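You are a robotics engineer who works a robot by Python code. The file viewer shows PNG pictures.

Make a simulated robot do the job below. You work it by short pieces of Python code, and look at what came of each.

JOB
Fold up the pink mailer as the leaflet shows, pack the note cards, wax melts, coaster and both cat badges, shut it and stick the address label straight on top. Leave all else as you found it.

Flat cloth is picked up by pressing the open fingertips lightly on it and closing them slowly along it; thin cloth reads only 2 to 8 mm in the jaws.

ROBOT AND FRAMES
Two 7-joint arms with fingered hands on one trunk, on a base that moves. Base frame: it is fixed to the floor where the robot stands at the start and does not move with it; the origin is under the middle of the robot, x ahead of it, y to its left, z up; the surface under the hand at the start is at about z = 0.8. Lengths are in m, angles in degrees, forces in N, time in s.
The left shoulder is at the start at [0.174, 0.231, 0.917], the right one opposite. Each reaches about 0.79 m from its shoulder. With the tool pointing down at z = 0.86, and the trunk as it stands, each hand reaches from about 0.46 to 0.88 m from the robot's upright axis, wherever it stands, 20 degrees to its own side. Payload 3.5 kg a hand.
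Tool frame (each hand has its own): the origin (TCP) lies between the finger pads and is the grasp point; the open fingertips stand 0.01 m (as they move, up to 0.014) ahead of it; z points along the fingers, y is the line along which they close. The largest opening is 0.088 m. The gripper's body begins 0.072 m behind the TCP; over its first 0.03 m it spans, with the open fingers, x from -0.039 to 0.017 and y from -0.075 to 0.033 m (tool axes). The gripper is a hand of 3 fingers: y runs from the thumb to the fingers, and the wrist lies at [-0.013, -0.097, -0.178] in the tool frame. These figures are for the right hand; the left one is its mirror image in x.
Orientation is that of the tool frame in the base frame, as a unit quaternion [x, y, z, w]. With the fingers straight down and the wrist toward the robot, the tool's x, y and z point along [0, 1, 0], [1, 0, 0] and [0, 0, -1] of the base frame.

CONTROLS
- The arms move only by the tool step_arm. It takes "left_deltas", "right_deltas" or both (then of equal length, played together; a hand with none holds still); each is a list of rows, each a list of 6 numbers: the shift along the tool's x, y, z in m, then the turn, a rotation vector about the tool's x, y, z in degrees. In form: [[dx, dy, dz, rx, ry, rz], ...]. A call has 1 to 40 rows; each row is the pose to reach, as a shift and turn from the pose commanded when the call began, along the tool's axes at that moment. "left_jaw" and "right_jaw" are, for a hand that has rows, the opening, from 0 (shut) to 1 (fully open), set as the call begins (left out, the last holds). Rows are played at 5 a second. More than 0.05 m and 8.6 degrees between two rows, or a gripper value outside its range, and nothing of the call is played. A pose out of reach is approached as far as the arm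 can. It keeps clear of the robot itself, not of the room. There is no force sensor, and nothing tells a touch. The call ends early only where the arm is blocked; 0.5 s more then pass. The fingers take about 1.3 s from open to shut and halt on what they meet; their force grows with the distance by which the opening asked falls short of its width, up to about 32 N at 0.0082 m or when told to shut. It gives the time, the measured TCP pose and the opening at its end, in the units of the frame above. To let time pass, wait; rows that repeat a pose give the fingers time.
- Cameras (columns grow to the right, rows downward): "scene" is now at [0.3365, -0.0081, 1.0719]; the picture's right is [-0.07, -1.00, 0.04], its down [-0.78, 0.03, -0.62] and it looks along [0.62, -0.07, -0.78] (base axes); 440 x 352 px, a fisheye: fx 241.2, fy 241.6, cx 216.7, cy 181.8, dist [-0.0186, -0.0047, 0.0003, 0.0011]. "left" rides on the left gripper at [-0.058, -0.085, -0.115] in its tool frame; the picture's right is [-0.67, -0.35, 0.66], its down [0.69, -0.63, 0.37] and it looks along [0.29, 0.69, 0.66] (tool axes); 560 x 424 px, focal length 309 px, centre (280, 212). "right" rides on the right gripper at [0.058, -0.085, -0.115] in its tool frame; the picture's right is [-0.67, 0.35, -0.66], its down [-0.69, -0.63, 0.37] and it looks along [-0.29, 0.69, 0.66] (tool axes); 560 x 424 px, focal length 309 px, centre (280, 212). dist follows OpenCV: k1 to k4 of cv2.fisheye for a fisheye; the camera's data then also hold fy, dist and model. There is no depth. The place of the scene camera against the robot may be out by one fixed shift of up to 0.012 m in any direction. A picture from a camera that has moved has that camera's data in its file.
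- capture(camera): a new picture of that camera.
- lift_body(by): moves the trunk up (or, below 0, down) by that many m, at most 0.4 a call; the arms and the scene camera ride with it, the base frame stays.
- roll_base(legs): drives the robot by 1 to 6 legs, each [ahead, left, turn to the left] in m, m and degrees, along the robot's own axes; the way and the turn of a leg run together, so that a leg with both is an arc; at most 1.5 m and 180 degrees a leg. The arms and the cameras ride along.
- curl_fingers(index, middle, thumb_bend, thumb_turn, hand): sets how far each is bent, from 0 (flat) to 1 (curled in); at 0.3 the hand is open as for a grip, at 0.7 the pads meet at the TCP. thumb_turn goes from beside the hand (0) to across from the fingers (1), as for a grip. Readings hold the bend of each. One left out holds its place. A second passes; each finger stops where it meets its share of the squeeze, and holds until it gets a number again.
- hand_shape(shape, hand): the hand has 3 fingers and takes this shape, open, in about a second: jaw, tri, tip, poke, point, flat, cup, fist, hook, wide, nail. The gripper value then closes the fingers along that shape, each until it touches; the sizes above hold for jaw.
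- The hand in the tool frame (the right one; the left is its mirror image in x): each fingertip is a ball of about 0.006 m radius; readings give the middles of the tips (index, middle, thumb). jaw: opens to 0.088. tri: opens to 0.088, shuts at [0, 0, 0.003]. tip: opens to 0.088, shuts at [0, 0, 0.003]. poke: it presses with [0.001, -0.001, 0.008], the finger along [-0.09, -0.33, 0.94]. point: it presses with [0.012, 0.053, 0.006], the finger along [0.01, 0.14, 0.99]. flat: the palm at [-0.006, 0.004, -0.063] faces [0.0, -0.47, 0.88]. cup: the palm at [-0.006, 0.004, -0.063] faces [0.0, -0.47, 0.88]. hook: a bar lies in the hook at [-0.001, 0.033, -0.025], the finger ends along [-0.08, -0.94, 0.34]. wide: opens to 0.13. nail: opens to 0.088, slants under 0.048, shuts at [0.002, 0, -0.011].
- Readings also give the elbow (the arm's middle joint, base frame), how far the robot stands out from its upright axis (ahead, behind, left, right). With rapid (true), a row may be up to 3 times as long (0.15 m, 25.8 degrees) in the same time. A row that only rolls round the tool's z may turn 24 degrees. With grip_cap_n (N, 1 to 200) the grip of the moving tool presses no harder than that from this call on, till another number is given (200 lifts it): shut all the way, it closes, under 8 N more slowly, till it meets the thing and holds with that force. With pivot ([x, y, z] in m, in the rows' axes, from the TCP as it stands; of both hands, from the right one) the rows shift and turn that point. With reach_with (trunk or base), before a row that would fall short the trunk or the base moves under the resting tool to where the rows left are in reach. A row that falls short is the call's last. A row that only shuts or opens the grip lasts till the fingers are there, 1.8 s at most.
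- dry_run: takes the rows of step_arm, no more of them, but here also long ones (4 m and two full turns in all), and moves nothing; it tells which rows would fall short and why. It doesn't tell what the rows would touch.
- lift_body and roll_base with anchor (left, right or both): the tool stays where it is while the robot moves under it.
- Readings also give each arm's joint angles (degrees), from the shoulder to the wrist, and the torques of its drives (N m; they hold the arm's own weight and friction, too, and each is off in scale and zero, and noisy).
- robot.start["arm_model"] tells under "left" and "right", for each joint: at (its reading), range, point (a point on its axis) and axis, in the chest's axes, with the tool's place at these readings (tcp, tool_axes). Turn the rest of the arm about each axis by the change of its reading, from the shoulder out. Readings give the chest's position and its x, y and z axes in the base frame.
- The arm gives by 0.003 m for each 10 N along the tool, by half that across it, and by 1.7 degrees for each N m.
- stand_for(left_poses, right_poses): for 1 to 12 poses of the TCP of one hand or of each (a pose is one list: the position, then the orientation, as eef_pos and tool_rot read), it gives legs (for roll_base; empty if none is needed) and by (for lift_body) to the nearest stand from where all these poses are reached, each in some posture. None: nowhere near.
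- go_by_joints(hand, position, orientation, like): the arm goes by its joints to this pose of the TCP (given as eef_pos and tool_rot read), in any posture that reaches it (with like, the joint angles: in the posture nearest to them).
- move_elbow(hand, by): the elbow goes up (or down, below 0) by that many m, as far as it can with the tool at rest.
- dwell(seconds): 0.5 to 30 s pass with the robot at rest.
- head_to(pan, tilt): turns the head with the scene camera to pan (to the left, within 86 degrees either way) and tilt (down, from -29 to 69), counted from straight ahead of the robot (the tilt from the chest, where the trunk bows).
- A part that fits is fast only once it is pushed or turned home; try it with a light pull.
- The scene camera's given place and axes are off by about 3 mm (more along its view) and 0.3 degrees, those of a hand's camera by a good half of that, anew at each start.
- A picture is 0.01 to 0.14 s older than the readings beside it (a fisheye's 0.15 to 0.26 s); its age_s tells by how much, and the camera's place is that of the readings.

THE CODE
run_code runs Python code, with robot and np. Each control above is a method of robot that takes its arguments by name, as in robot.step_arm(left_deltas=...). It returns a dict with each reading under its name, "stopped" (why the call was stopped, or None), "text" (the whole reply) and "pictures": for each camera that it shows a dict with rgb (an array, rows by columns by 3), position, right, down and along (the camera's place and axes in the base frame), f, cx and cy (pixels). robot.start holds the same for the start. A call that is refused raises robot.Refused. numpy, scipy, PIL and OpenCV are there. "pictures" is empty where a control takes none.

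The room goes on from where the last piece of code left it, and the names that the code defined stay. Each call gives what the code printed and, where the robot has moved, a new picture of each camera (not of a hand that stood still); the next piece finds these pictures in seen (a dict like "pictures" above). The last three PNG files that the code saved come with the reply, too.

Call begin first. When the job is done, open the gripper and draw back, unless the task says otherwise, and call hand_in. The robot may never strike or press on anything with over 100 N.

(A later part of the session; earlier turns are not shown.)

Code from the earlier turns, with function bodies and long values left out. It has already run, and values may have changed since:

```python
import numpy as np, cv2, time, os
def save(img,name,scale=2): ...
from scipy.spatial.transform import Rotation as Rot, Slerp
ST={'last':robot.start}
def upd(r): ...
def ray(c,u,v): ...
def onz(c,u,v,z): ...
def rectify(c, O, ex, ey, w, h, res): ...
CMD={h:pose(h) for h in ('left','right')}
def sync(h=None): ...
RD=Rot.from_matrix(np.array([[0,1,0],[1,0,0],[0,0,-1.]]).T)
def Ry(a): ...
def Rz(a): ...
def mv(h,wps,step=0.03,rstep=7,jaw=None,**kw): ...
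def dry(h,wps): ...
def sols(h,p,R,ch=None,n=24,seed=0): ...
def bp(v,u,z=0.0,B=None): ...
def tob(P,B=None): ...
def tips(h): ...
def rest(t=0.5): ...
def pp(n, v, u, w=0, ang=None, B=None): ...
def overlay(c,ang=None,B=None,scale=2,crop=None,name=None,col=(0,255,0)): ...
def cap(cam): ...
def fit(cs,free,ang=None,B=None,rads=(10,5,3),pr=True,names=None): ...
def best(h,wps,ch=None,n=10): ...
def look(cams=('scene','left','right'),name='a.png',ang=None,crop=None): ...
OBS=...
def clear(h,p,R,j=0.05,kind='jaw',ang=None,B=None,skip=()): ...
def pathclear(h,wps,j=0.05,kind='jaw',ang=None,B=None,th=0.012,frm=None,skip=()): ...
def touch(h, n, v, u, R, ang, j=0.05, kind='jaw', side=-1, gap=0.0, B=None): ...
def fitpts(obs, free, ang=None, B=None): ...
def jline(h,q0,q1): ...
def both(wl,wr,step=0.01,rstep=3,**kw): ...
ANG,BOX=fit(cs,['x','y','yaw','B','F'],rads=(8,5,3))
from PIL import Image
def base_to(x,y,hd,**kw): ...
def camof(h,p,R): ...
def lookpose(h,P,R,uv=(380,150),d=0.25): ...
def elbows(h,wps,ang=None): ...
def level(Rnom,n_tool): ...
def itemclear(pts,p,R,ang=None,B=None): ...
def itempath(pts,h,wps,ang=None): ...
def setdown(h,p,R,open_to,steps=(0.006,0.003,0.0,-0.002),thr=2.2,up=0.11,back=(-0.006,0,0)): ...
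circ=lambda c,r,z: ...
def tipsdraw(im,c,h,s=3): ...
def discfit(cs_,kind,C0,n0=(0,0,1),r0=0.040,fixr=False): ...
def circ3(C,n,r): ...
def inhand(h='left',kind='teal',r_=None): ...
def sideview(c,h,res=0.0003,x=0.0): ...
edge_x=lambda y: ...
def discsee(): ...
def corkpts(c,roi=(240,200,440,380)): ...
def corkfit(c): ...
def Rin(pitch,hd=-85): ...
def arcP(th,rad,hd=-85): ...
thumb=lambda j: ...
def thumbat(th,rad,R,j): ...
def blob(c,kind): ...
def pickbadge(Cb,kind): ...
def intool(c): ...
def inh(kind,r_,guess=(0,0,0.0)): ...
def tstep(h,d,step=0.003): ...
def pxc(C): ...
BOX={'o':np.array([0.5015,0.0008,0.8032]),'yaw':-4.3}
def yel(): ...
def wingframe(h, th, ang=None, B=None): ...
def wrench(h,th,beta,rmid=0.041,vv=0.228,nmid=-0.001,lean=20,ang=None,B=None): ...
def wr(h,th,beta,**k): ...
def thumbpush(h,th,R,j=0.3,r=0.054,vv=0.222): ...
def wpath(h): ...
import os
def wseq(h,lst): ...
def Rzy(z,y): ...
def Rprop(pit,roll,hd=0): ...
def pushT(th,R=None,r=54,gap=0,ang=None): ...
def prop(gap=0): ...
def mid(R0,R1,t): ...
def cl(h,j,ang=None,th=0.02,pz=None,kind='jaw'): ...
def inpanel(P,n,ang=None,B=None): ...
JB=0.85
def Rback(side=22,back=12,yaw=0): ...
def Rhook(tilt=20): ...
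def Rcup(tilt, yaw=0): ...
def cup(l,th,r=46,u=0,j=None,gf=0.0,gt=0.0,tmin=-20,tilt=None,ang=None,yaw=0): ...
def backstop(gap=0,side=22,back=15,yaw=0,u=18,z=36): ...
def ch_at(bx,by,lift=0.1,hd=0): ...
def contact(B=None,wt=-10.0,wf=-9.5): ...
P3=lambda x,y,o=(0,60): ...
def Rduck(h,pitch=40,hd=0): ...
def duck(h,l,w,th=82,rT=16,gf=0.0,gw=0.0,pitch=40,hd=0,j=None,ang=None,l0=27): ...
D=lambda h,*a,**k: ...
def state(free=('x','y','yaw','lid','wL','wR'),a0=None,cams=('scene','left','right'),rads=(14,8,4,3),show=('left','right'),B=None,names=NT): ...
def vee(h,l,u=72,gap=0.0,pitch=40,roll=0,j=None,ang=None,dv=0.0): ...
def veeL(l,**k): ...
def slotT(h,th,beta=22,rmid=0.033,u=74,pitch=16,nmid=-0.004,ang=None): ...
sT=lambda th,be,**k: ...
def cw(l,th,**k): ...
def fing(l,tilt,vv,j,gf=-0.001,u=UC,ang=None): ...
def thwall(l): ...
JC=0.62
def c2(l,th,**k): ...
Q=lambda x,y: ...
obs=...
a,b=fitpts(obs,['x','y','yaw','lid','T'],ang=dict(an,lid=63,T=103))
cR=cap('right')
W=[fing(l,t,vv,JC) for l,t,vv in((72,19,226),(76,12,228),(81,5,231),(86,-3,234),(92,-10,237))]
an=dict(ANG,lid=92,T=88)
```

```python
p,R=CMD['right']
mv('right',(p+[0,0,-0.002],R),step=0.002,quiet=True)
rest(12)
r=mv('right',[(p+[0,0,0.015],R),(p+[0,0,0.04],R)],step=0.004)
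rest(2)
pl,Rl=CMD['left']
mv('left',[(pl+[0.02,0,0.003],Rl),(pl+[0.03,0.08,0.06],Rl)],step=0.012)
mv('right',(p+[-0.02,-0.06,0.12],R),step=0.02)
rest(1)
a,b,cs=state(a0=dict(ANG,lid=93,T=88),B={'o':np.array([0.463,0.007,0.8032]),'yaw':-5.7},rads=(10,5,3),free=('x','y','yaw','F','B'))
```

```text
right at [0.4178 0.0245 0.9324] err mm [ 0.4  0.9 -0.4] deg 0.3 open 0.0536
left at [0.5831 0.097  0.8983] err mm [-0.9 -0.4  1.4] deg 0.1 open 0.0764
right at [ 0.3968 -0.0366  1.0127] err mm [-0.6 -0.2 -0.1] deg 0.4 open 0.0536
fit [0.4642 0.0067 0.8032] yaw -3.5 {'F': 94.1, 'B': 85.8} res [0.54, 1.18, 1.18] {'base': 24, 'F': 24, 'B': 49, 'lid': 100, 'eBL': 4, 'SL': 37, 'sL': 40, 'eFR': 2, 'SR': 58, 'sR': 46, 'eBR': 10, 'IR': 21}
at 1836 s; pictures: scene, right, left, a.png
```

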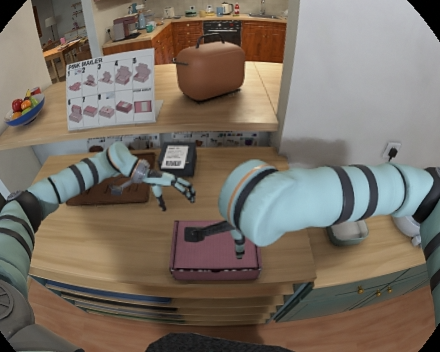

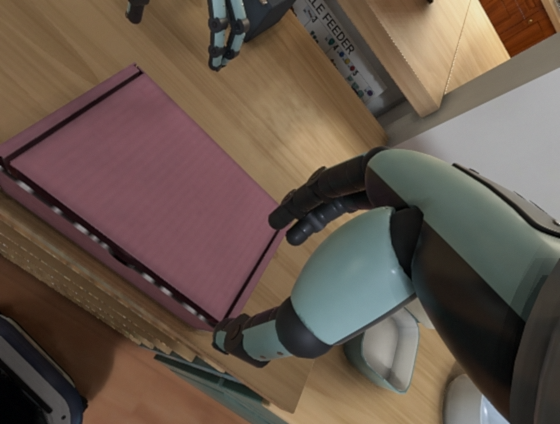

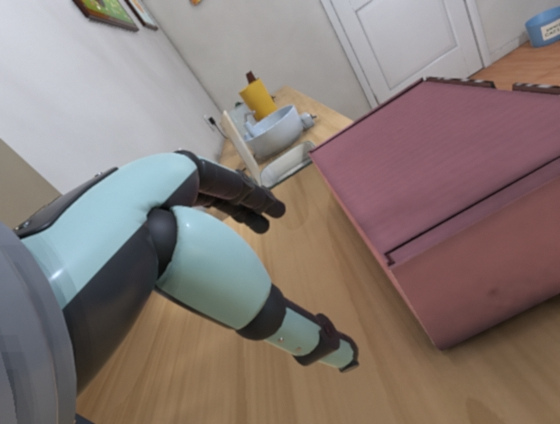

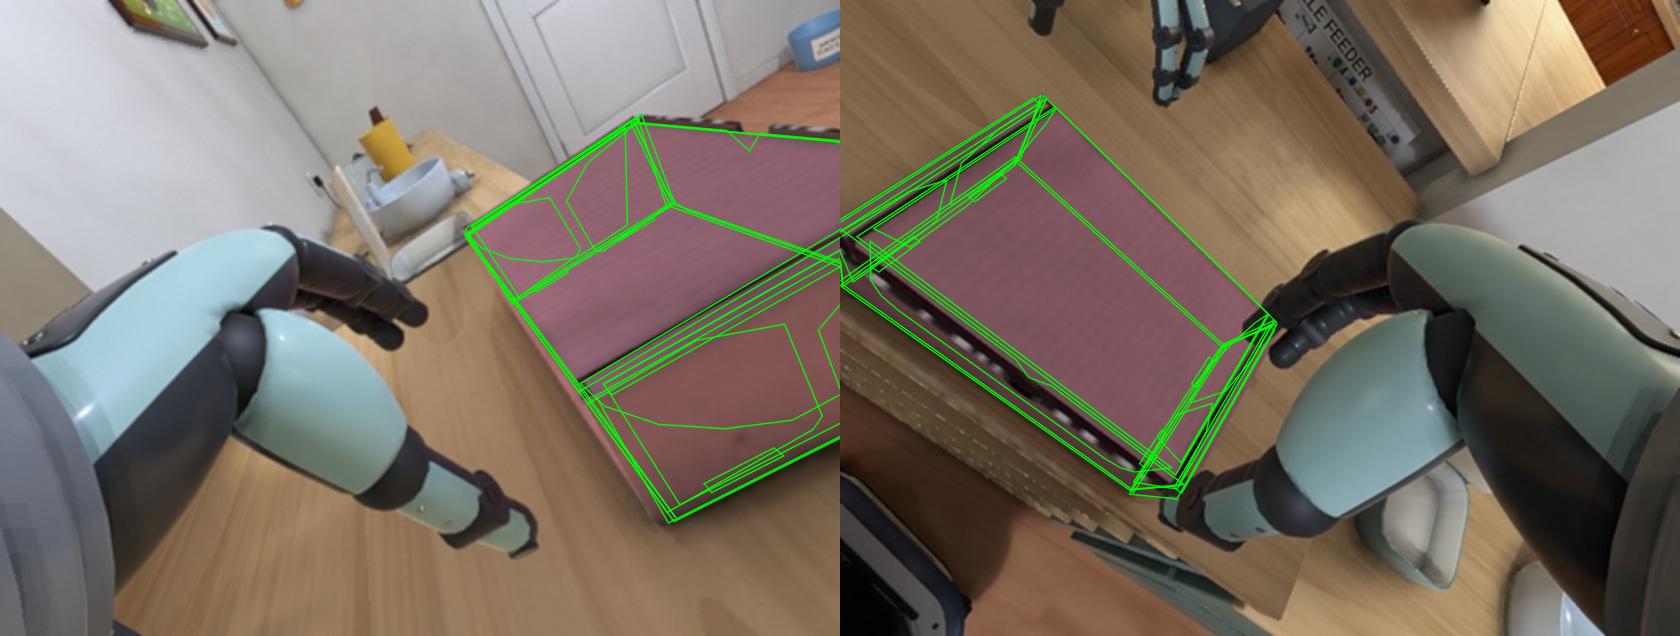

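```python
ANG.update(lid=93.5,T=86,F=86,B=86.5,wL=89,wR=89); BOX['o'][:2]=[0.465,0.007]; BOX['yaw']=-5.0
print(OBS.keys(), OBS['printer'])
PLab=np.array([0.785,0.12,0.885])
# camera to the left of the printer, low, looking right (-y)
Rv=Rzy([0.15,-0.75,-0.64],[0.0,-0.64,0.75]); 
for nm,R in(('RB',CMD['left'][1]),('duck',Rduck('left',55)),('duck2',Rz(25)*Rduck('left',55))):
    p,_=lookpose('left',PLab,R,uv=(440,230),d=0.2); c=camof('left',p,R)
    print(nm,np.round(p,3),np.round(c['position'],3),end=' '); cl('left',JB,ANG,0.08,(p,R)); print([(np.round(q),round(mg)) for q,mg,el in sols('left',p,R,None,n=8)[:1]])
```

```text
dict_keys(['table', 'tray', 'printer', 'feederlid', 'feeder', 'sideboard', 'wall', 'shelf', 'leaflet']) (array([0.83 , 0.118, 0.842]), array([[ 0.9977,  0.068 ,  0.    ],
       [-0.068 ,  0.9977, -0.    ],
       [-0.    ,  0.    ,  1.    ]]), array([0.085, 0.06 , 0.048]))
RB [0.862 0.136 0.929] [0.838 0.261 1.017] left wrist/leaflet:-2 thumbtip/printer:16 flange/leaflet:30 thumb/printer:33 middletip/printer:44 indextip/printer:48 palm/leaflet:50 middle/printer:58 index/printer:62 middletip/shelf:66 middle/shelf:69 thumb/shelf:70 thumb/leaflet:71 thumbtip/shelf:72 thumbtip/tray:79 indextip/shelf:80
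[]
duck [0.849 0.152 0.94 ] [0.803 0.292 0.986] left thumbtip/printer:19 thumb/printer:38 wrist/leaflet:47 indextip/printer:67 middletip/printer:67 flange/leaflet:69 thumbtip/tray:76
[]
duck2 [0.83  0.176 0.94 ] [0.729 0.283 0.986] left thumbtip/printer:32 thumb/printer:48 indextip/printer:67 middletip/printer:67 thumbtip/tray:71
[]
at 1836 s; pictures: none, as the robot has not moved
```

```python
cands={'front':(Rz(-5)*RD,(440,210),0.24),'front2':(Ry(-25)*Rz(-10)*RD,(440,230),0.2),'side':(Rz(45)*Rduck('left',50),(450,240),0.22),'side2':(Rz(35)*Rduck('left',45),(470,260),0.25)}
VP={}
for nm,(R,uv,d) in cands.items():
    p,_=lookpose('left',PLab,R,uv=uv,d=d); c=camof('left',p,R); VP[nm]=(p,R)
    print(nm,np.round(p,3),np.round(c['position'],3),end=' '); cl('left',JB,ANG,0.06,(p,R)); print('   ',[(np.round(q),round(mg)) for q,mg,el in sols('left',p,R,None,n=8)[:2]])
print(ST['last']['left_joint angles'])
```

```text
front [0.767 0.193 0.983] [0.677 0.143 1.098] left 
    [(array([ 74.,  63., -71.,  73.,  81., -63.,  64.]), 71), (array([  54.,   13.,   27.,   72.,   28., -102.,   27.]), 36)]
front2 [0.768 0.18  0.95 ] [0.634 0.137 1.015] left thumbtip/printer:39 thumb/printer:57
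    [(array([ 57.,  63., -63.,  87.,  29., -51.,  88.]), 57), (array([ 33.,  21.,   5.,  86.,  24., -65.,  27.]), 44)]
side [0.796 0.202 0.953] [0.662 0.272 0.986] left thumbtip/printer:50
    [(array([ 58.,  60., -72.,  48.,   3.,  41.,  58.]), 46), (array([ 46.,  51., -32.,  47., -48.,  44.,  81.]), 45)]
side2 [0.797 0.222 0.975] [0.676 0.315 0.996] left 
    []
[49.6, 56.2, -55.1, 70.4, -63.3, 74.2, 84.3]
at 1836 s; pictures: none, as the robot has not moved
```

```python
p0,R0_=CMD['left']; pS,RS=VP['side']
W=[(p0+[0.02,0.08,0.08],R0_),(pS+[-0.06,0,0.03],RS),(pS+[-0.015,0,0.0],RS)]
t=dry('left',W); print(t.split('\n')[0]); pathclear('left',W,JB,th=0.04)
if t.startswith('every'):
    mv('left',W,step=0.025,rstep=5); rest(); cS1=cap('left'); save(cS1['rgb'][90:380,280:560],'a.png',3.5)
    W=[(VP['front2'][0]+[-0.01,0,0.01],VP['front2'][1])]
    t=dry('left',W); print(t.split('\n')[0]); pathclear('left',W,JB,th=0.04)
    if t.startswith('every'):
        mv('left',W,step=0.025,rstep=5); rest(); cS2=cap('left'); save(cS2['rgb'][60:380,280:560],'b.png',3.5)
```

```text
every row is in reach
left n=32 
left at [0.7815 0.201  0.9556] err mm [ 0.9 -1.4  2.9] deg 0.2 open 0.0764
every row is in reach
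left n=12 
left at [0.7563 0.178  0.9629] err mm [-1.3 -1.8  2.6] deg 0.2 open 0.0764
at 1844 s; pictures: scene, left, a.png, b.png
```

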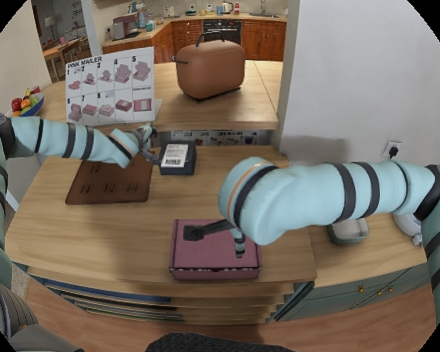

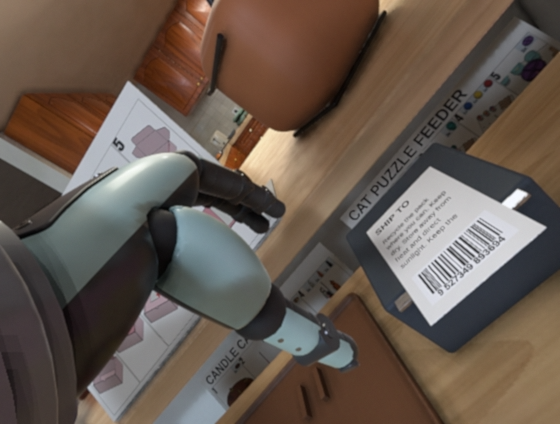

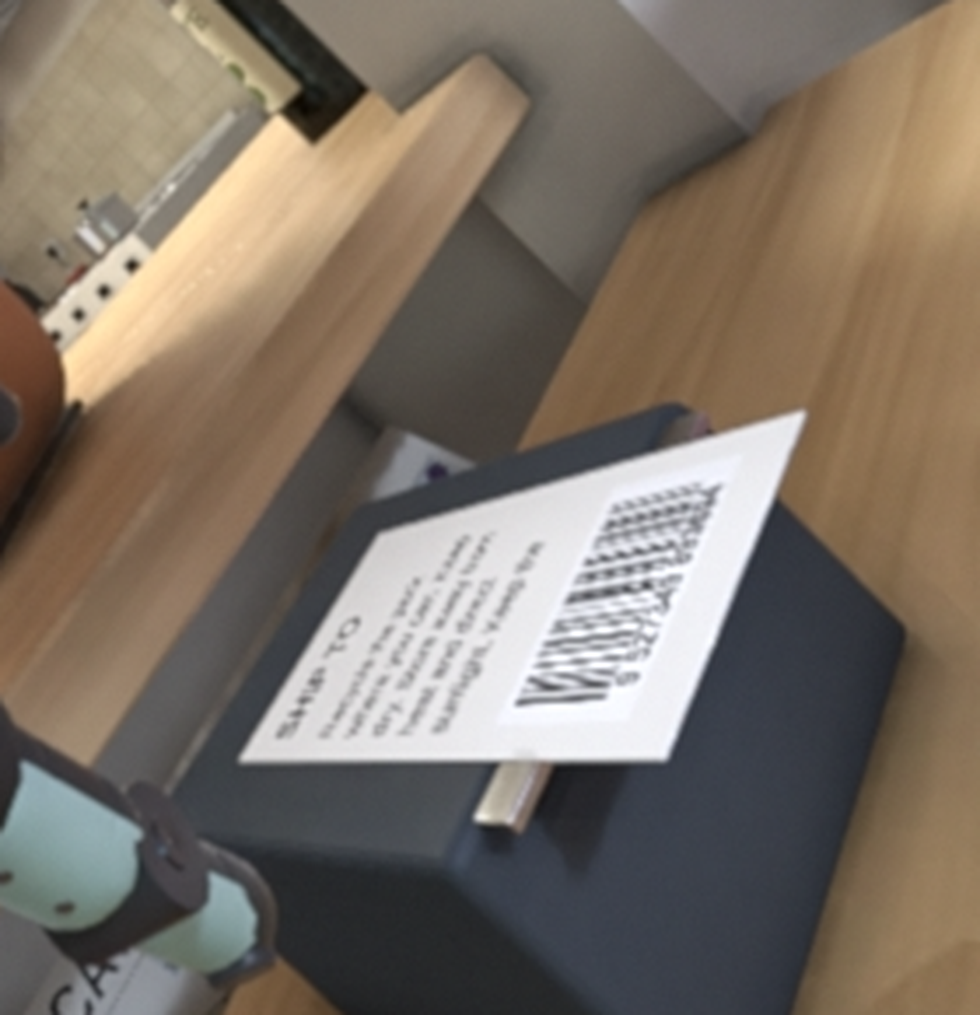

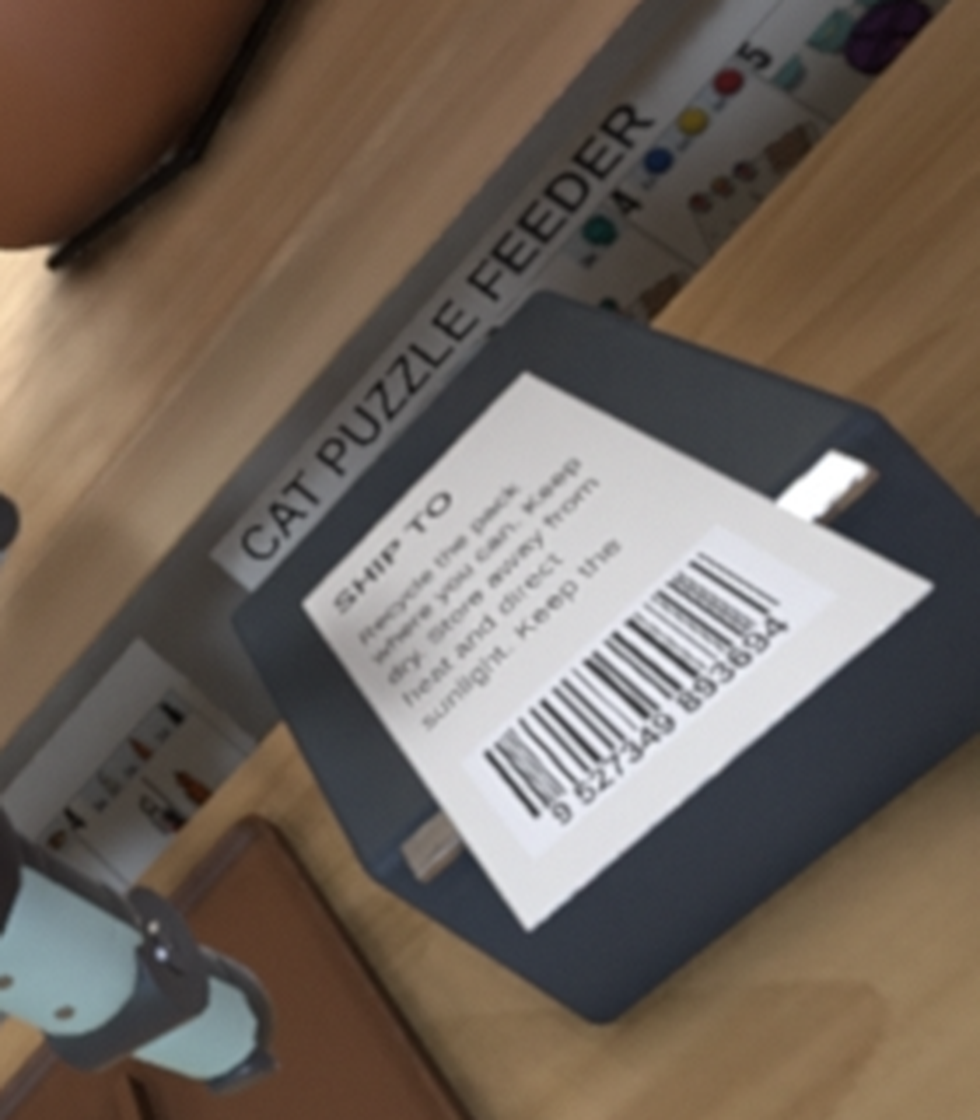

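```python
A=lambda x,y:(280+x/3.5-.36,90+y/3.5-.36); Bq=lambda x,y:(280+x/3.5-.36,60+y/3.5-.36)
pts={'FL':((667,760),(529,932)),'FR':((806,410),(936,586)),'BL':((239,762),(303,603)),'BR':((381,532),(528,372)),'barB':((475,820),(402,848)),'barF':((520,828),(420,882)),'prFLtop':((447,870),(375,875))}
def tri2(obs):
    M=np.zeros((3,3)); v=np.zeros(3); L=[]
    for c,uv in obs:
        d=ray(c,*uv); d=d/np.linalg.norm(d); Pm=np.eye(3)-np.outer(d,d); M+=Pm; v+=Pm@c['position']; L.append((Pm,c['position']))
    X=np.linalg.solve(M,v); return X,max(np.linalg.norm(Pm@(X-o)) for Pm,o in L)
LC={}
for k,(pa,pb) in pts.items():
    X,e=tri2([(cS1,A(*pa)),(cS2,Bq(*pb))]); LC[k]=X; print(k,np.round(X,4),round(e*1000,1))
print('w',np.linalg.norm(LC['FL']-LC['FR']),np.linalg.norm(LC['BL']-LC['BR']),'l',np.linalg.norm(LC['FL']-LC['BL']),np.linalg.norm(LC['FR']-LC['BR']))
d=(LC['BL']+LC['BR']-LC['FL']-LC['FR']); print('heading',np.degrees(np.arctan2(d[1],d[0])),'pitch',np.degrees(np.arctan2(d[2],np.hypot(*d[:2]))))
d=(LC['BL']-LC['BR']+LC['FL']-LC['FR']); print('heading',np.degrees(np.arctan2(d[1],d[0]))-90,'roll',np.degrees(np.arctan2(d[2],np.hypot(*d[:2]))))
print(onz(cS2,*Bq(600,1022),0.8),onz(cS1,*A(905,635),0.8))
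print(os.listdir('pics')[:30], len(os.listdir('pics')))
```

```text
FL [0.7535 0.1634 0.8765] 0.6
FR [0.7445 0.0876 0.8763] 0.7
BL [0.8671 0.1488 0.8767] 0.2
BR [0.8569 0.073  0.8769] 0.5
barB [0.7868 0.1706 0.8756] 0.6
barF [0.778  0.1722 0.875 ] 0.2
prFLtop [0.7906 0.1789 0.8734] 1.2
w 0.07629985157900843 0.07641403237645501 l 0.1145836514845898 0.11328024369003521
heading -7.368602513993156 pitch 0.1881402226178282
heading -7.252539043343063 roll -0.025938455519691
[0.7922 0.1789 0.8   ] [0.7781 0.0618 0.8   ]
['1644_right.json', '222_right.json', '986_left.png', '753_left.json', '645_scene.json', '220_scene.json', '001_scene.png', '1811_left.json', '1395_right.png', '308_scene.json', '1088_left.png', '178_left.png', '273_left.json', '266_left.png', '014_left.png', '1320_left.json', '149_right.json', '321_scene.png', '513_scene.png', '462_right.json', '946_scene.json', '1841_left.json', '1574_scene.png', '1234_left.png', '291_scene.json', '1262_right.json', '1320_left.png', '123_left.png', '954_left.png', '1140_scene.png'] 2120
at 1844 s; pictures: none, as the robot has not moved
```

```python
print(OBS['leaflet'])
R=Ry(-45)*Rz(-10)*RD
p,_=lookpose('left',np.array([0.985,0.23,0.97]),R,uv=(450,170),d=0.30); print(np.round(p,3)); cl('left',JB,ANG,0.08,(p,R))
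t=dry('left',[(p,R)]); print(t.split('\n')[0]); pathclear('left',[(p,R)],JB,th=0.05)
if t.startswith('every'):
    mv('left',(p,R),step=0.025,rstep=5); rest(); cLf=cap('left'); save(cLf['rgb'][20:330,280:560],'a.png',4)
```

```text
(array([1.03, 0.41, 1.05]), array([[ 0.9977,  0.068 ,  0.    ],
       [-0.068 ,  0.9977, -0.    ],
       [-0.    ,  0.    ,  1.    ]]), array([0.05, 0.22, 0.15]))
[0.852 0.343 1.034]
left 
every row is in reach
left n=21 
left at [0.8522 0.3422 1.0334] err mm [ 0.1 -1.  -0.8] deg 0.4 open 0.0764
at 1847 s; pictures: scene, left, a.png
```

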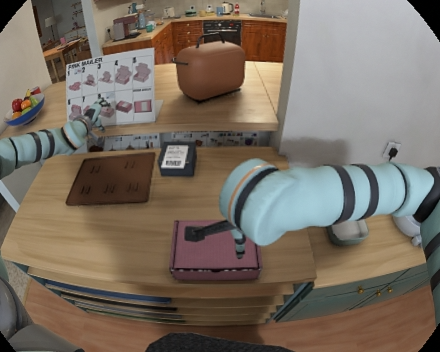

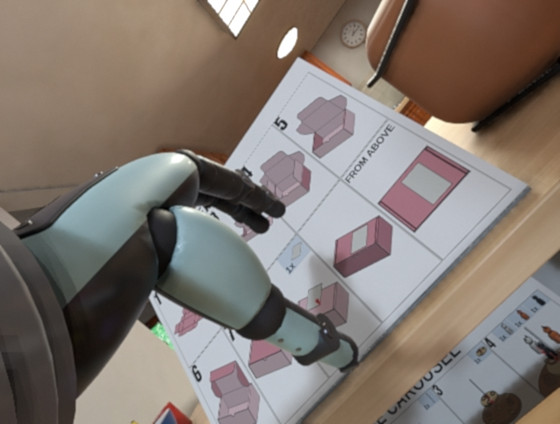

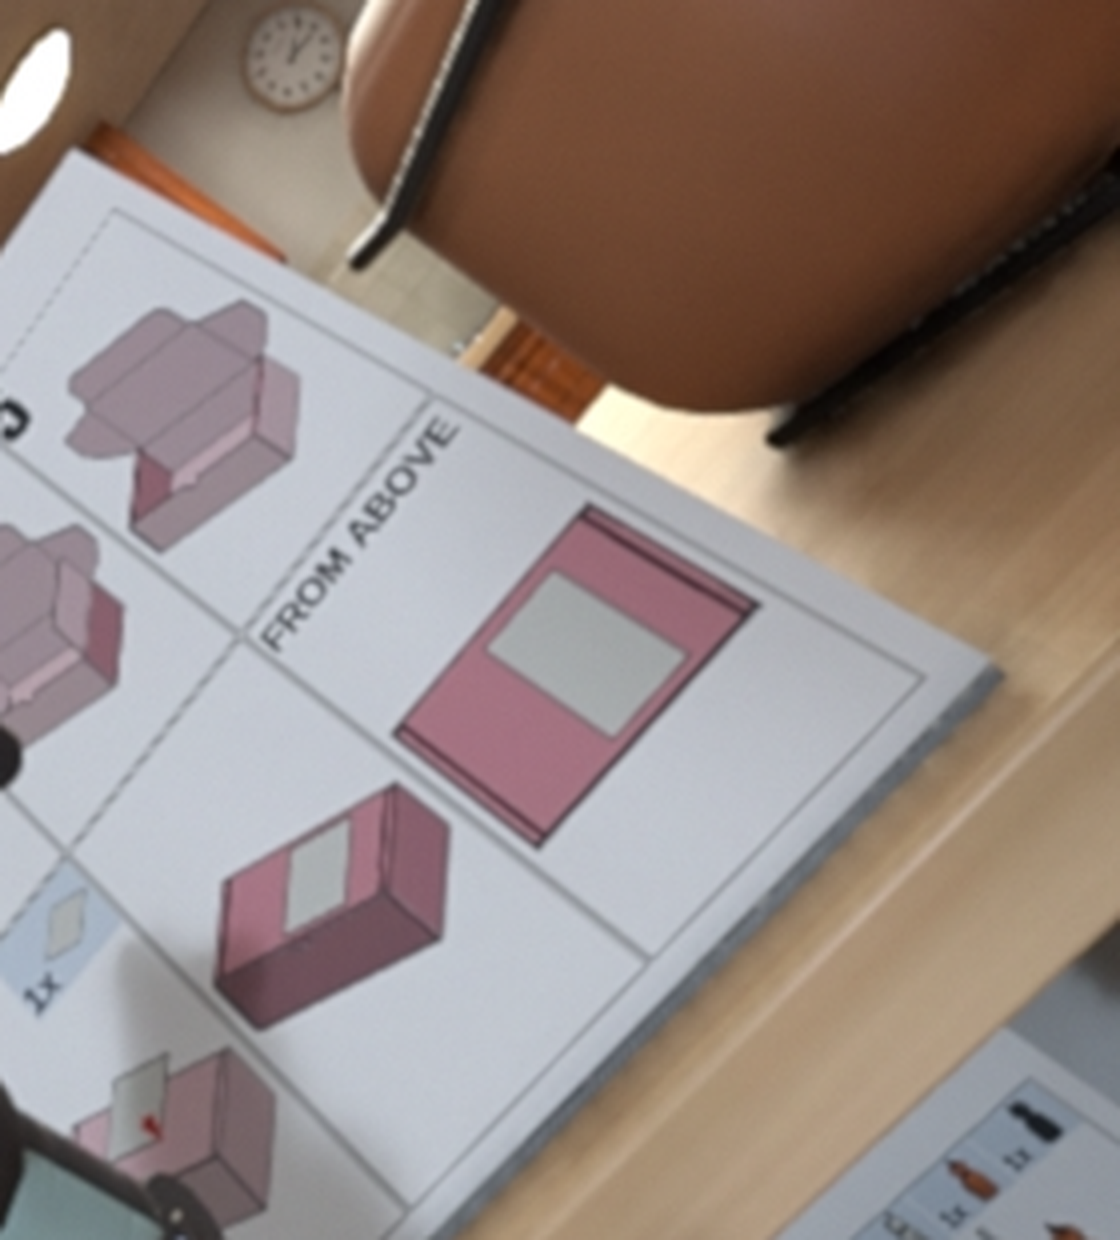

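```python
src=np.float32([[394,733],[587,503],[762,604],[540,848]]); dst=np.float32([[0,0],[222,0],[222,142],[0,142]])
H=cv2.getPerspectiveTransform(src,dst)
q=cv2.perspectiveTransform(np.float32([[[486,652],[554,571],[687,656],[614,740]]]),H)[0]; print(np.round(q,1),'centre',q.mean(0)-[111,71])
big=np.array(Image.open('a.png'))
Image.fromarray(cv2.warpPerspective(big,np.array([[2.2,0,1150],[0,2.2,200],[0,0,1]])@H,(1750,700))).save('b.png')
```

```text
[[ 91.8  14.8]
 [168.5  14.5]
 [167.5 128.2]
 [ 92.5 129.6]] centre [19.0715  0.7952]
at 1847 s; pictures: b.png
```

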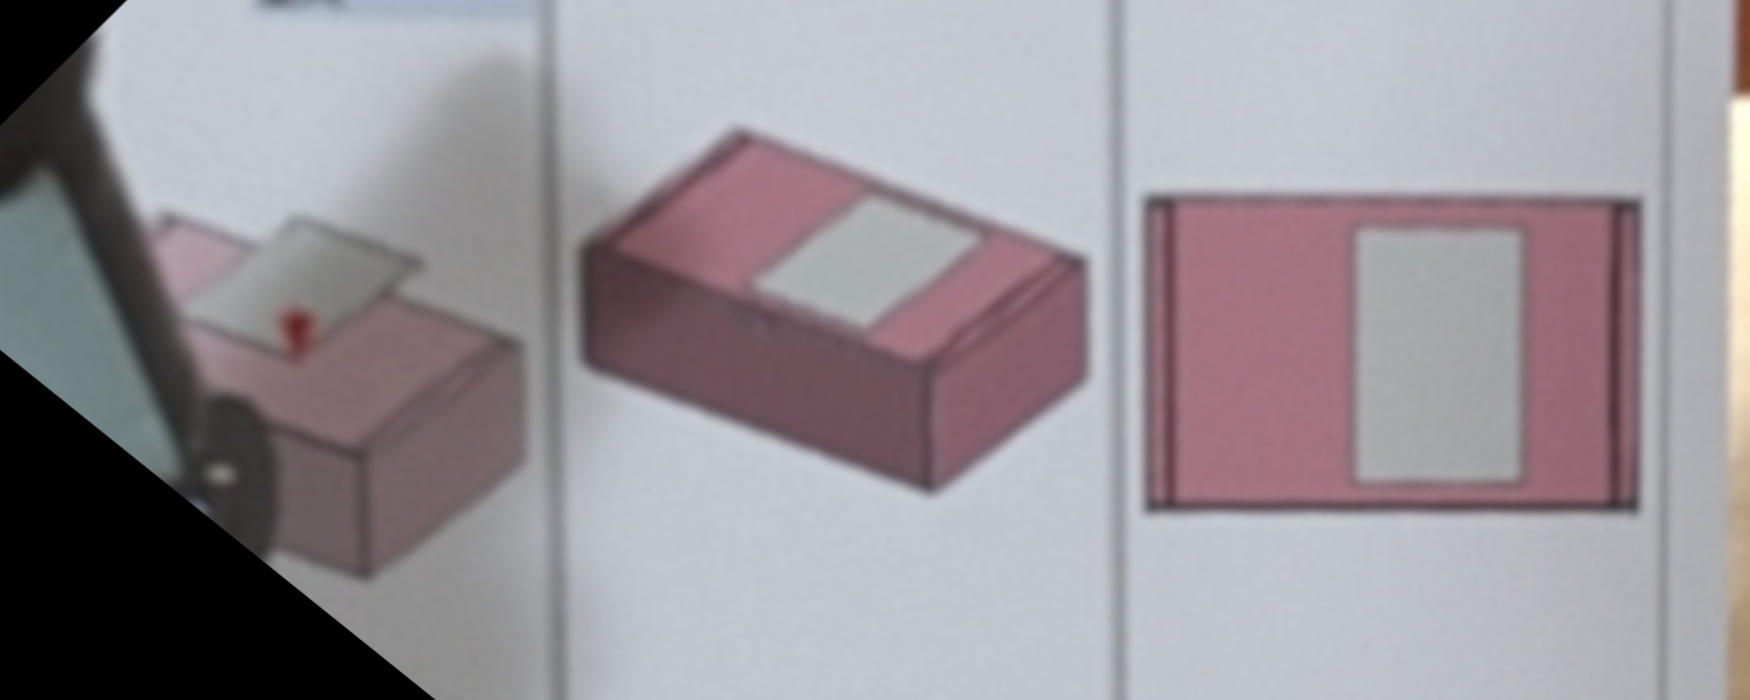

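```python
LH=-7.3; LZ=0.8766
LF=(LC['FL']+LC['FR'])/2; LF[2]=LZ
def Rpalm(hd,pitch=0):
    p_=np.radians(pitch); z=np.array([np.cos(p_),0,-np.sin(p_)]); y=np.array([-np.sin(p_),0,-np.cos(p_)])
    return Rz(hd)*Rot.from_matrix(np.c_[np.cross(y,z),y,z])
def pick(depth=0.011,pitch=0,dz=0):
    R=Rpalm(LH,pitch); return LF+Rz(LH).apply([depth,0,0])+[0,0,dz]-R.apply([0,0,0.003]),R
Bt={'o':np.array([0.51,0.005,0.8032]),'yaw':-6.0}
place=(bp(-0.042,-0.019,0.074+0.030,Bt),Rpalm(-6,16))
pin=(bp(0.055,-0.019,0.083,Bt),Rz(-6)*Rz(90)*RD)
path=[pick(-0.06,0,0.01),pick(),pick(-0.05,0,0.04),(place[0]+[0.1,0.06,0.06],Rpalm(-6,8)),(place[0]+[0,0,0.03],place[1]),place]
for bx,by,lf,hd in((0.05,0.033,0.26,-16),(0.05,0.033,0.15,-16),(0.05,0.033,0.1,-6),(0.05,0.033,0.2,-6),(0.0,0.033,0.1,-10)):
    ch=ch_at(bx,by,lf,hd)
    print((bx,by,lf,hd),'L',[(round(o[0]),o[1],o[2],o[3]) for o in best('left',path,ch,n=14)[:3]])
    print('     R',[(np.round(q),round(mg)) for q,mg,el in sols('right',*pin,ch,n=8)[:2]])
print(ST['last']['left_joint angles'],ST['last']['right_joint angles'])
```

```text
(0.05, 0.033, 0.26, -16) L [(18, array([ 34.,  47., -48.,  99.,  23., -71., -88.]), array([  77.,   32.,  -95.,  122.,   72., -116.,  -18.]), 58), (11, array([ 18.,  -3.,   8.,  98., 152.,  67., -12.]), array([ 11.,  -3., -39., 120., 109., 125.,  -3.]), 56)]
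     R [(array([ 84.,  15., -87.,  51., -71.,  59., 100.]), 38), (array([ 66.,   5., -41.,  51., 101., -87., -34.]), 28)]
(0.05, 0.033, 0.15, -16) L [(4, array([ 41.,  56., -34., 121.,  43., -94., -85.]), array([ 115.,   36., -100.,  137.,   95., -110.,   -4.]), 81)]
     R [(array([108.,  30., -94.,  77., -62.,  52., 117.]), 53), (array([ 133.,   17., -137.,   76., -144.,  -44.,  -83.]), 10)]
(0.05, 0.033, 0.1, -6) L [(10, array([  64.,   53.,  -45.,  120.,   55., -101.,  -81.]), array([ 128.,   31.,  -91.,  133.,  104., -107.,  -14.]), 87)]
     R [(array([ 122.,   51., -103.,   97.,  -57.,   45.,  128.]), 44), (array([102.,  51., -75.,  97., -86.,  63., 136.]), 36)]
(0.05, 0.033, 0.2, -6) L [(19, array([ 50.,  43., -53., 102.,  33., -79., -90.]), array([  97.,   25.,  -96.,  123.,   82., -110.,  -20.]), 65), (6, array([ 29.,  -6.,   0., 101., 147.,  79., -17.]), array([ 21., -12., -42., 121.,  97., 139., -21.]), 67)]
     R [(array([ 96.,  40., -97.,  82., -64.,  45., 120.]), 50), (array([ 78.,  37., -68.,  82., -98.,  66., 124.]), 48)]
(0.0, 0.033, 0.1, -10) L [(13, array([ 63.,  56., -42., 113.,  53., -93., -88.]), array([ 122.,   40.,  -91.,  131.,  100., -107.,  -22.]), 79)]
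     R [(array([114.,  39., -91.,  76., -64.,  60., 117.]), 55), (array([ 140.,   26., -138.,   75., -148.,  -50.,  -74.]), 9)]
[74.9, 75.5, -97.4, 68.1, -30.2, -27.2, 149.6] [85.2, 29.2, -70.6, 122.4, 99.3, -119.9, 136.9]
at 1847 s; pictures: none, as the robot has not moved
```

```python
R=Rduck('left',42)
p,_=lookpose('left',bp(0,0.11,0.04),R,uv=(450,250),d=0.26); c=camof('left',p,R); print(np.round(p,3),np.round(c['position'],3)); cl('left',JB,ANG,0.08,(p,R))
p0,R0_=CMD['left']
W=[(np.array([0.70,0.33,1.05]),mid(R0_,R,0.3)),(p+[0,0,0.04],R),(p,R)]
t=dry('left',W); print(t.split('\n')[0]); pathclear('left',W,JB,th=0.05); elbows('left',W)
```

```text
[0.54  0.212 0.921] [0.494 0.359 0.934]
left 
every row is in reach
left n=42 
left elbow zmin 1.062 end [0.31 0.48 1.06] margin 34 err 0.000 [ 18.  62. -26.  75. -50.  88.  48.] ('table', 117) ('SL', 262)
at 1847 s; pictures: scene
```

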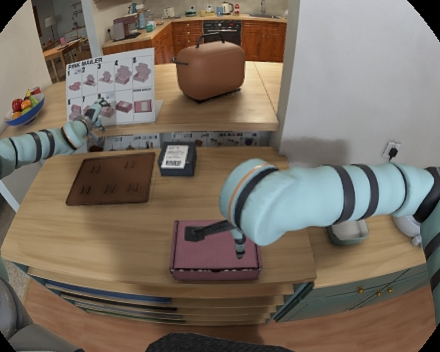

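```python
mv('left',W,step=0.025,rstep=5); rest()
cL=cap('left'); cR=cap('right'); cS=cap('scene')
a,b=fit([cL,cR,cS],['x','y','yaw'],rads=(8,4,3),names=['base','SL','SR','sL','sR'])
V=Rz(b['yaw'])
im=rectify(cL,bp(0.10,0.111,0.10,b),V.apply([-1,0,0]),[0,0,-1],0.20,0.11,0.00015)
Image.fromarray(im).save('a.png'); overlay(cL,a,b,scale=3,crop=(300,80,560,400),name='b.png');
```

```text
left at [0.5391 0.2087 0.9213] err mm [-0.7 -3.7  0.6] deg 0.2 open 0.0764
fit [0.4665 0.0069 0.8032] yaw -3.8 {} res [0.73, 2.89, 0.77] {'SR': 54, 'sR': 40, 'SL': 42, 'sL': 41, 'base': 1}
at 1853 s; pictures: scene, left, a.png, b.png
```

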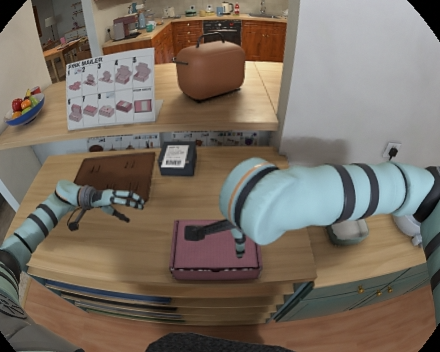

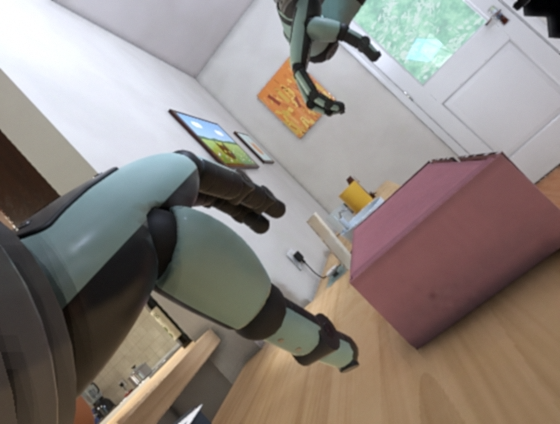

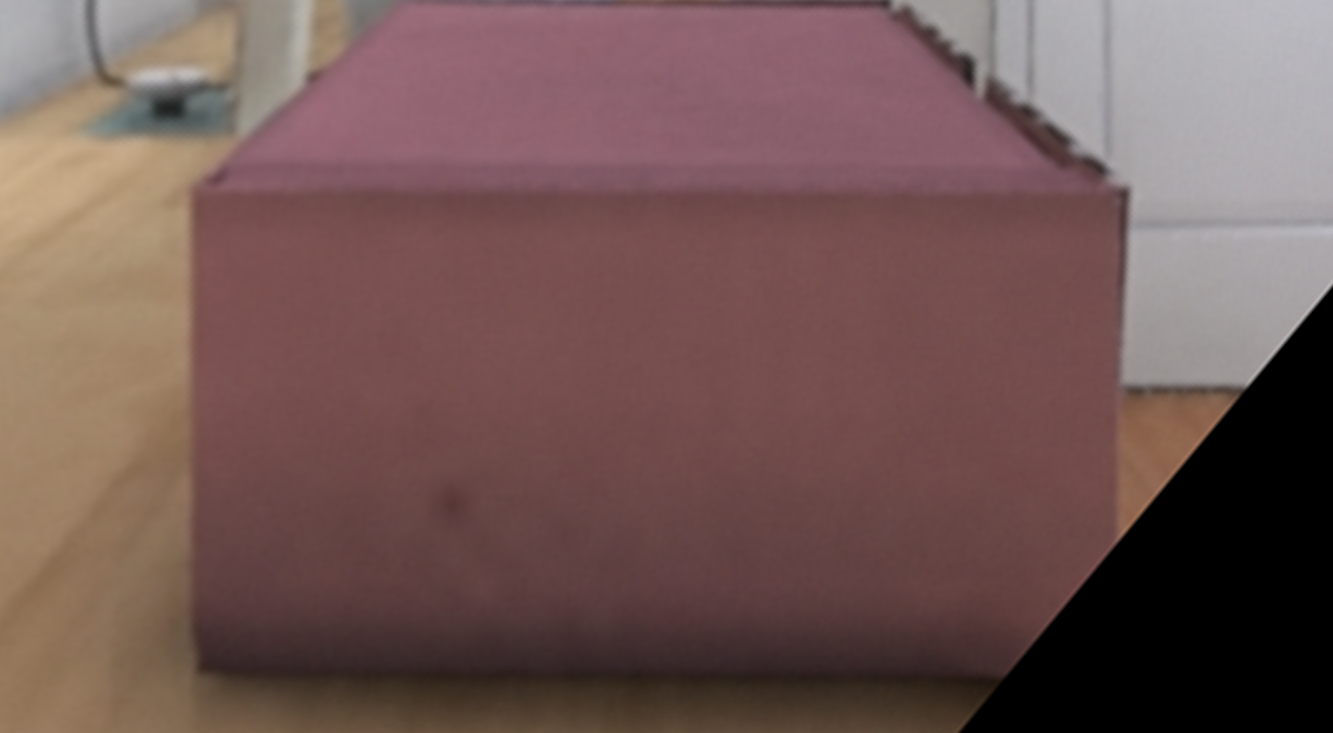

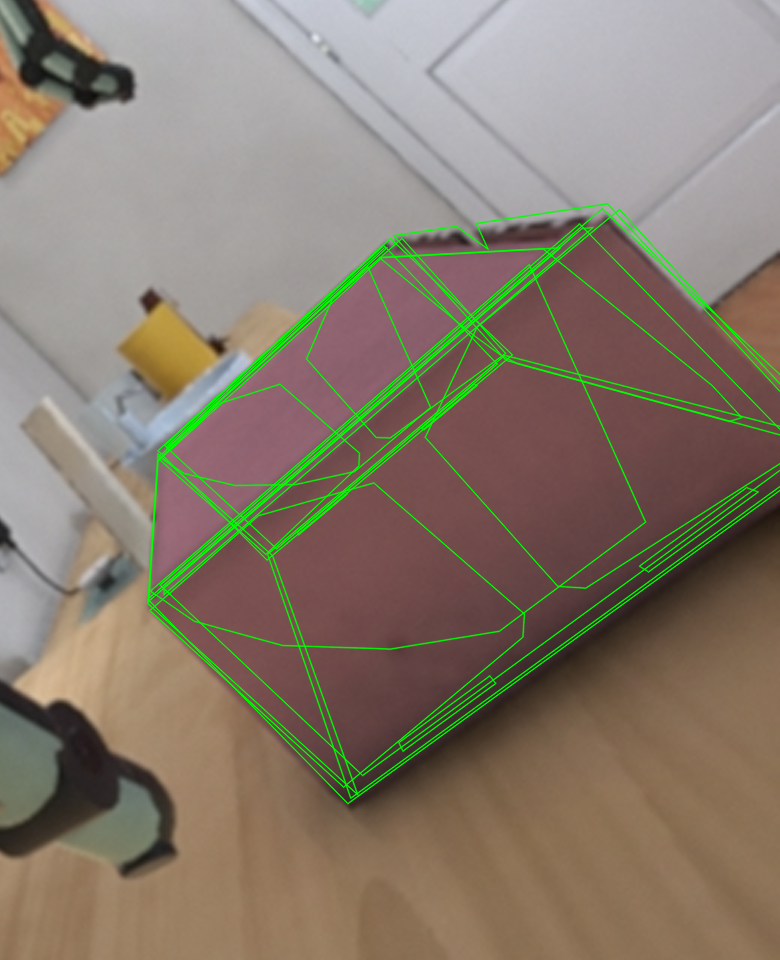

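```python
BOX.update(b); BOX['yaw']=-4.3; ANG.update(F=88,B=88.5,lid=91.5,T=88)
JH=0.9
RH=Rhook(25)
def pushF(gap,B=None,R=None):
    R=RH if R is None else R
    return touch('right','F',-105,0,R,ANG,j=JH,side=-1,gap=gap,B=B),R
cl('right',JH,ANG,0.03,pushF(0.0))
p1,_=pushF(0.02); p0,R0_=CMD['right']
B2={'o':np.array([0.52,0.0,0.8032]),'yaw':-5.0}
W=[(np.array([0.39,-0.03,1.0]),mid(R0_,RH,0.6)),(p1+[-0.01,0,0.08],RH),(p1,RH)]
W2=[pushF(0.0),pushF(0.0,B2,Rz(-0.7)*RH)]
pathclear('right',W,JH,th=0.03); print(dry('right',W+W2).split('\n')[0]); elbows('right',W+W2); print(p1)
```

```text
right middletip/F:-0 middle/F:4 middletip/T:5 middle/T:10 indextip/F:13 thumbtip/F:15 index/F:17 indextip/T:17 middle/lid:18 thumbtip/T:19 thumb/F:21 index/T:23 middletip/lid:26 thumb/T:26 indextip/table:29
right n=34 middletip/F:20@33 middle/F:24@33 middletip/T:25@33
every row is in reach
right elbow zmin 1.024 end [ 0.25 -0.35  1.05] margin 11 err 0.000 [ 58.  28. -80. 105.  48. -49.   7.] ('table', 152) ('F', 78)
[0.3567 0.0152 0.8363]
at 1853 s; pictures: scene
```

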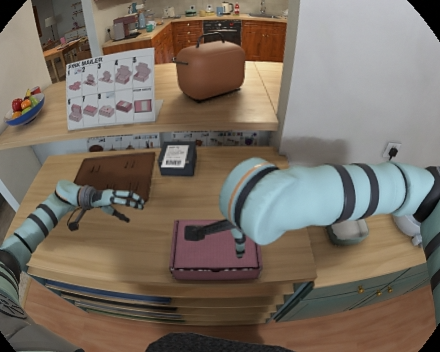

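```python
best_=None
for yw in np.arange(-14,15,1.0):
    R=Rz(yw)*Rhook(25); c=clear('right',*pushF(0,R=R),JH,'jaw',ANG); d=abs(c[('thumbtip','F')]-c[('middletip','F')])
    if best_ is None or d<best_[0]: best_=(d,yw,R)
print(best_[:2]); RH=best_[2]
p1,_=pushF(0.015)
W=[(np.array([0.39,-0.03,1.0]),mid(R0_,RH,0.6)),(p1+[-0.01,0,0.08],RH),(p1,RH)]
W2=[pushF(0.0),pushF(0.0,B2,Rz(-0.7)*RH)]
t=dry('right',W+W2); print(t.split('\n')[0])
if t.startswith('every'):
    r=mv('right',W,step=0.015,rstep=5,jaw=JH)
    if not r['bad']: r=mv('right',W2,step=0.005)
    p,R=CMD['right']; mv('right',[(p+[-0.025,0,0.01],R),(p+[-0.03,-0.06,0.15],R)],step=0.015)
    rest()
    a,b,cs=state(a0=ANG,B=B2,rads=(10,5,3),free=('x','y','yaw'),names=['base','SL','SR','sL','sR','B','lid'])
```

```text
(np.float64(0.00020964361816460352), np.float64(9.0))
every row is in reach
right at [0.3693 0.014  0.8363] err mm [ 0.5 -0.2 -0.4] deg 0.1 open 0.0776
right at [0.4392 0.0073 0.8367] err mm [ 1.8  0.1 -0.5] deg 0.2 open 0.0779
right at [ 0.4092 -0.0551  0.9871] err mm [ 1.8 -2.3 -0.1] deg 0.2 open 0.0779
fit [0.5224 0.0031 0.8032] yaw -4.8 {} res [0.14, 0.45, 0.49] {'base': 3, 'SL': 65, 'SR': 27, 'sL': 42, 'sR': 22, 'B': 80, 'lid': 73}
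at 1866 s; pictures: scene, right, a.png
```

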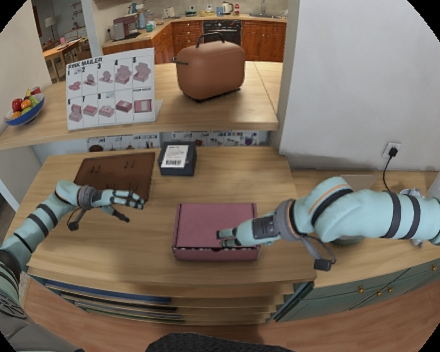

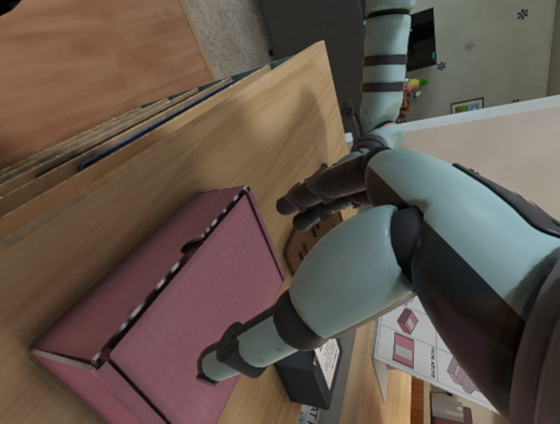

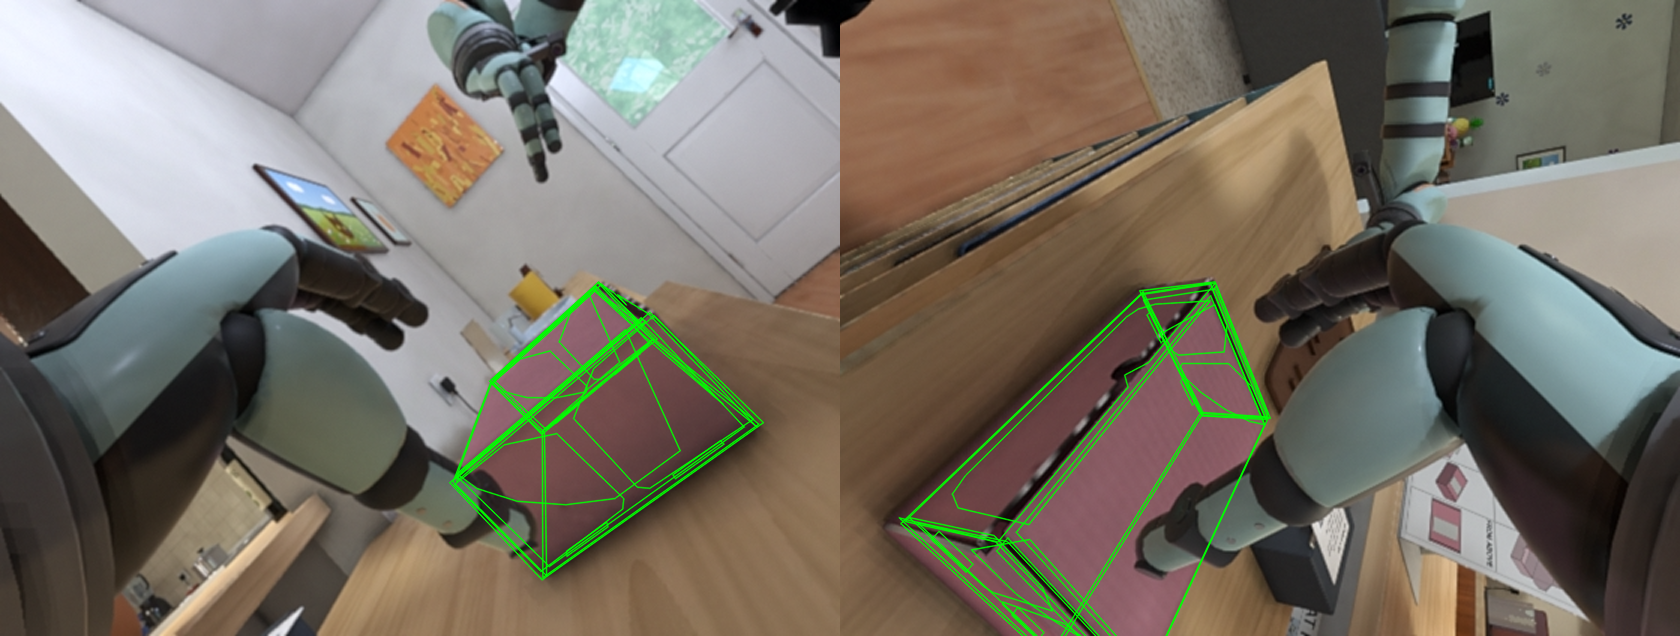

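```python
BOX.update(b)
pl,Rl=CMD['left']; pr_,Rr=CMD['right']
WL=[(np.array([0.56,0.26,1.10]),Rl)]; WR=[(np.array([0.45,-0.24,1.12]),Rr)]
print(dry('left',WL).split('\n')[0],dry('right',WR).split('\n')[0])
both(WL,WR,step=0.025)
base_to(0.05,0.033,-7)
upd(robot.lift_body(by=-0.055)); rest(); sync()
upd(robot.head_to(pan=8,tilt=38)); rest()
print({k:v for k,v in ST['last'].items() if k.startswith('chest p') or k.startswith('robot') or k.startswith('trunk')},CMD['left'][0],CMD['right'][0],ST['last']['left_joint angles'])
R=Rpalm(LH,0)
for P_ in([0.66,0.24,1.05],[0.68,0.2,1.0]):
    for q,mg,el in sols('left',np.array(P_),R,None,n=16)[:3]:
        print(P_,np.round(q),round(mg),end=' '); jline('left',np.array(ST['last']['left_joint angles']),q)
```

```text
every row is in reach every row is in reach
left at [0.5618 0.2576 1.1014] err mm [ 1.8 -2.4  1.4] deg 0.2 open 0.0764
right at [ 0.4502 -0.2421  1.1176] err mm [ 0.2 -2.1 -2.4] deg 0.2 open 0.0779
base [0.0516, 0.0305, -7.1] L [0.5194, 0.3387, 1.1011] R [0.4895, -0.1735, 1.118] stands [0.486, 0.261, 0.61, 0.542]
{'trunk travel left (down, up)': [-0.227, 0.228], 'robot x, y, heading': [0.0516, 0.0305, -7.1], 'chest position': [0.0646, 0.0306, 1.1504]} [0.5198 0.3374 1.0468] [ 0.489  -0.1742  1.0639] [16.5, 84.8, -11.4, 86.1, -36.4, 91.6, 60.0]
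[0.66, 0.24, 1.05] [ 51.  70. -35. 121.  64. -85. -96.] 23 tip range [0.51 0.24 1.05] [0.71 0.34 1.11]
[0.66, 0.24, 1.05] [ 70.  80. -61. 122.  61. -73. -87.] 22 tip range [0.51 0.24 1.05] [0.7  0.34 1.1 ]
[0.66, 0.24, 1.05] [ 44.  -5.  24. 121. 133. 124. -58.] 18 tip range [0.48 0.24 1.04] [0.66 0.51 1.28]
[0.68, 0.2, 1.0] [ 53.  60. -43. 115.  53. -84. -93.] 29 tip range [0.51 0.2  1.  ] [0.72 0.34 1.07]
[0.68, 0.2, 1.0] [ 38.  -7.  16. 114. 140. 106. -43.] 16 tip range [0.5 0.2 1. ] [0.68 0.49 1.25]
at 1874 s; pictures: scene, right, left
```

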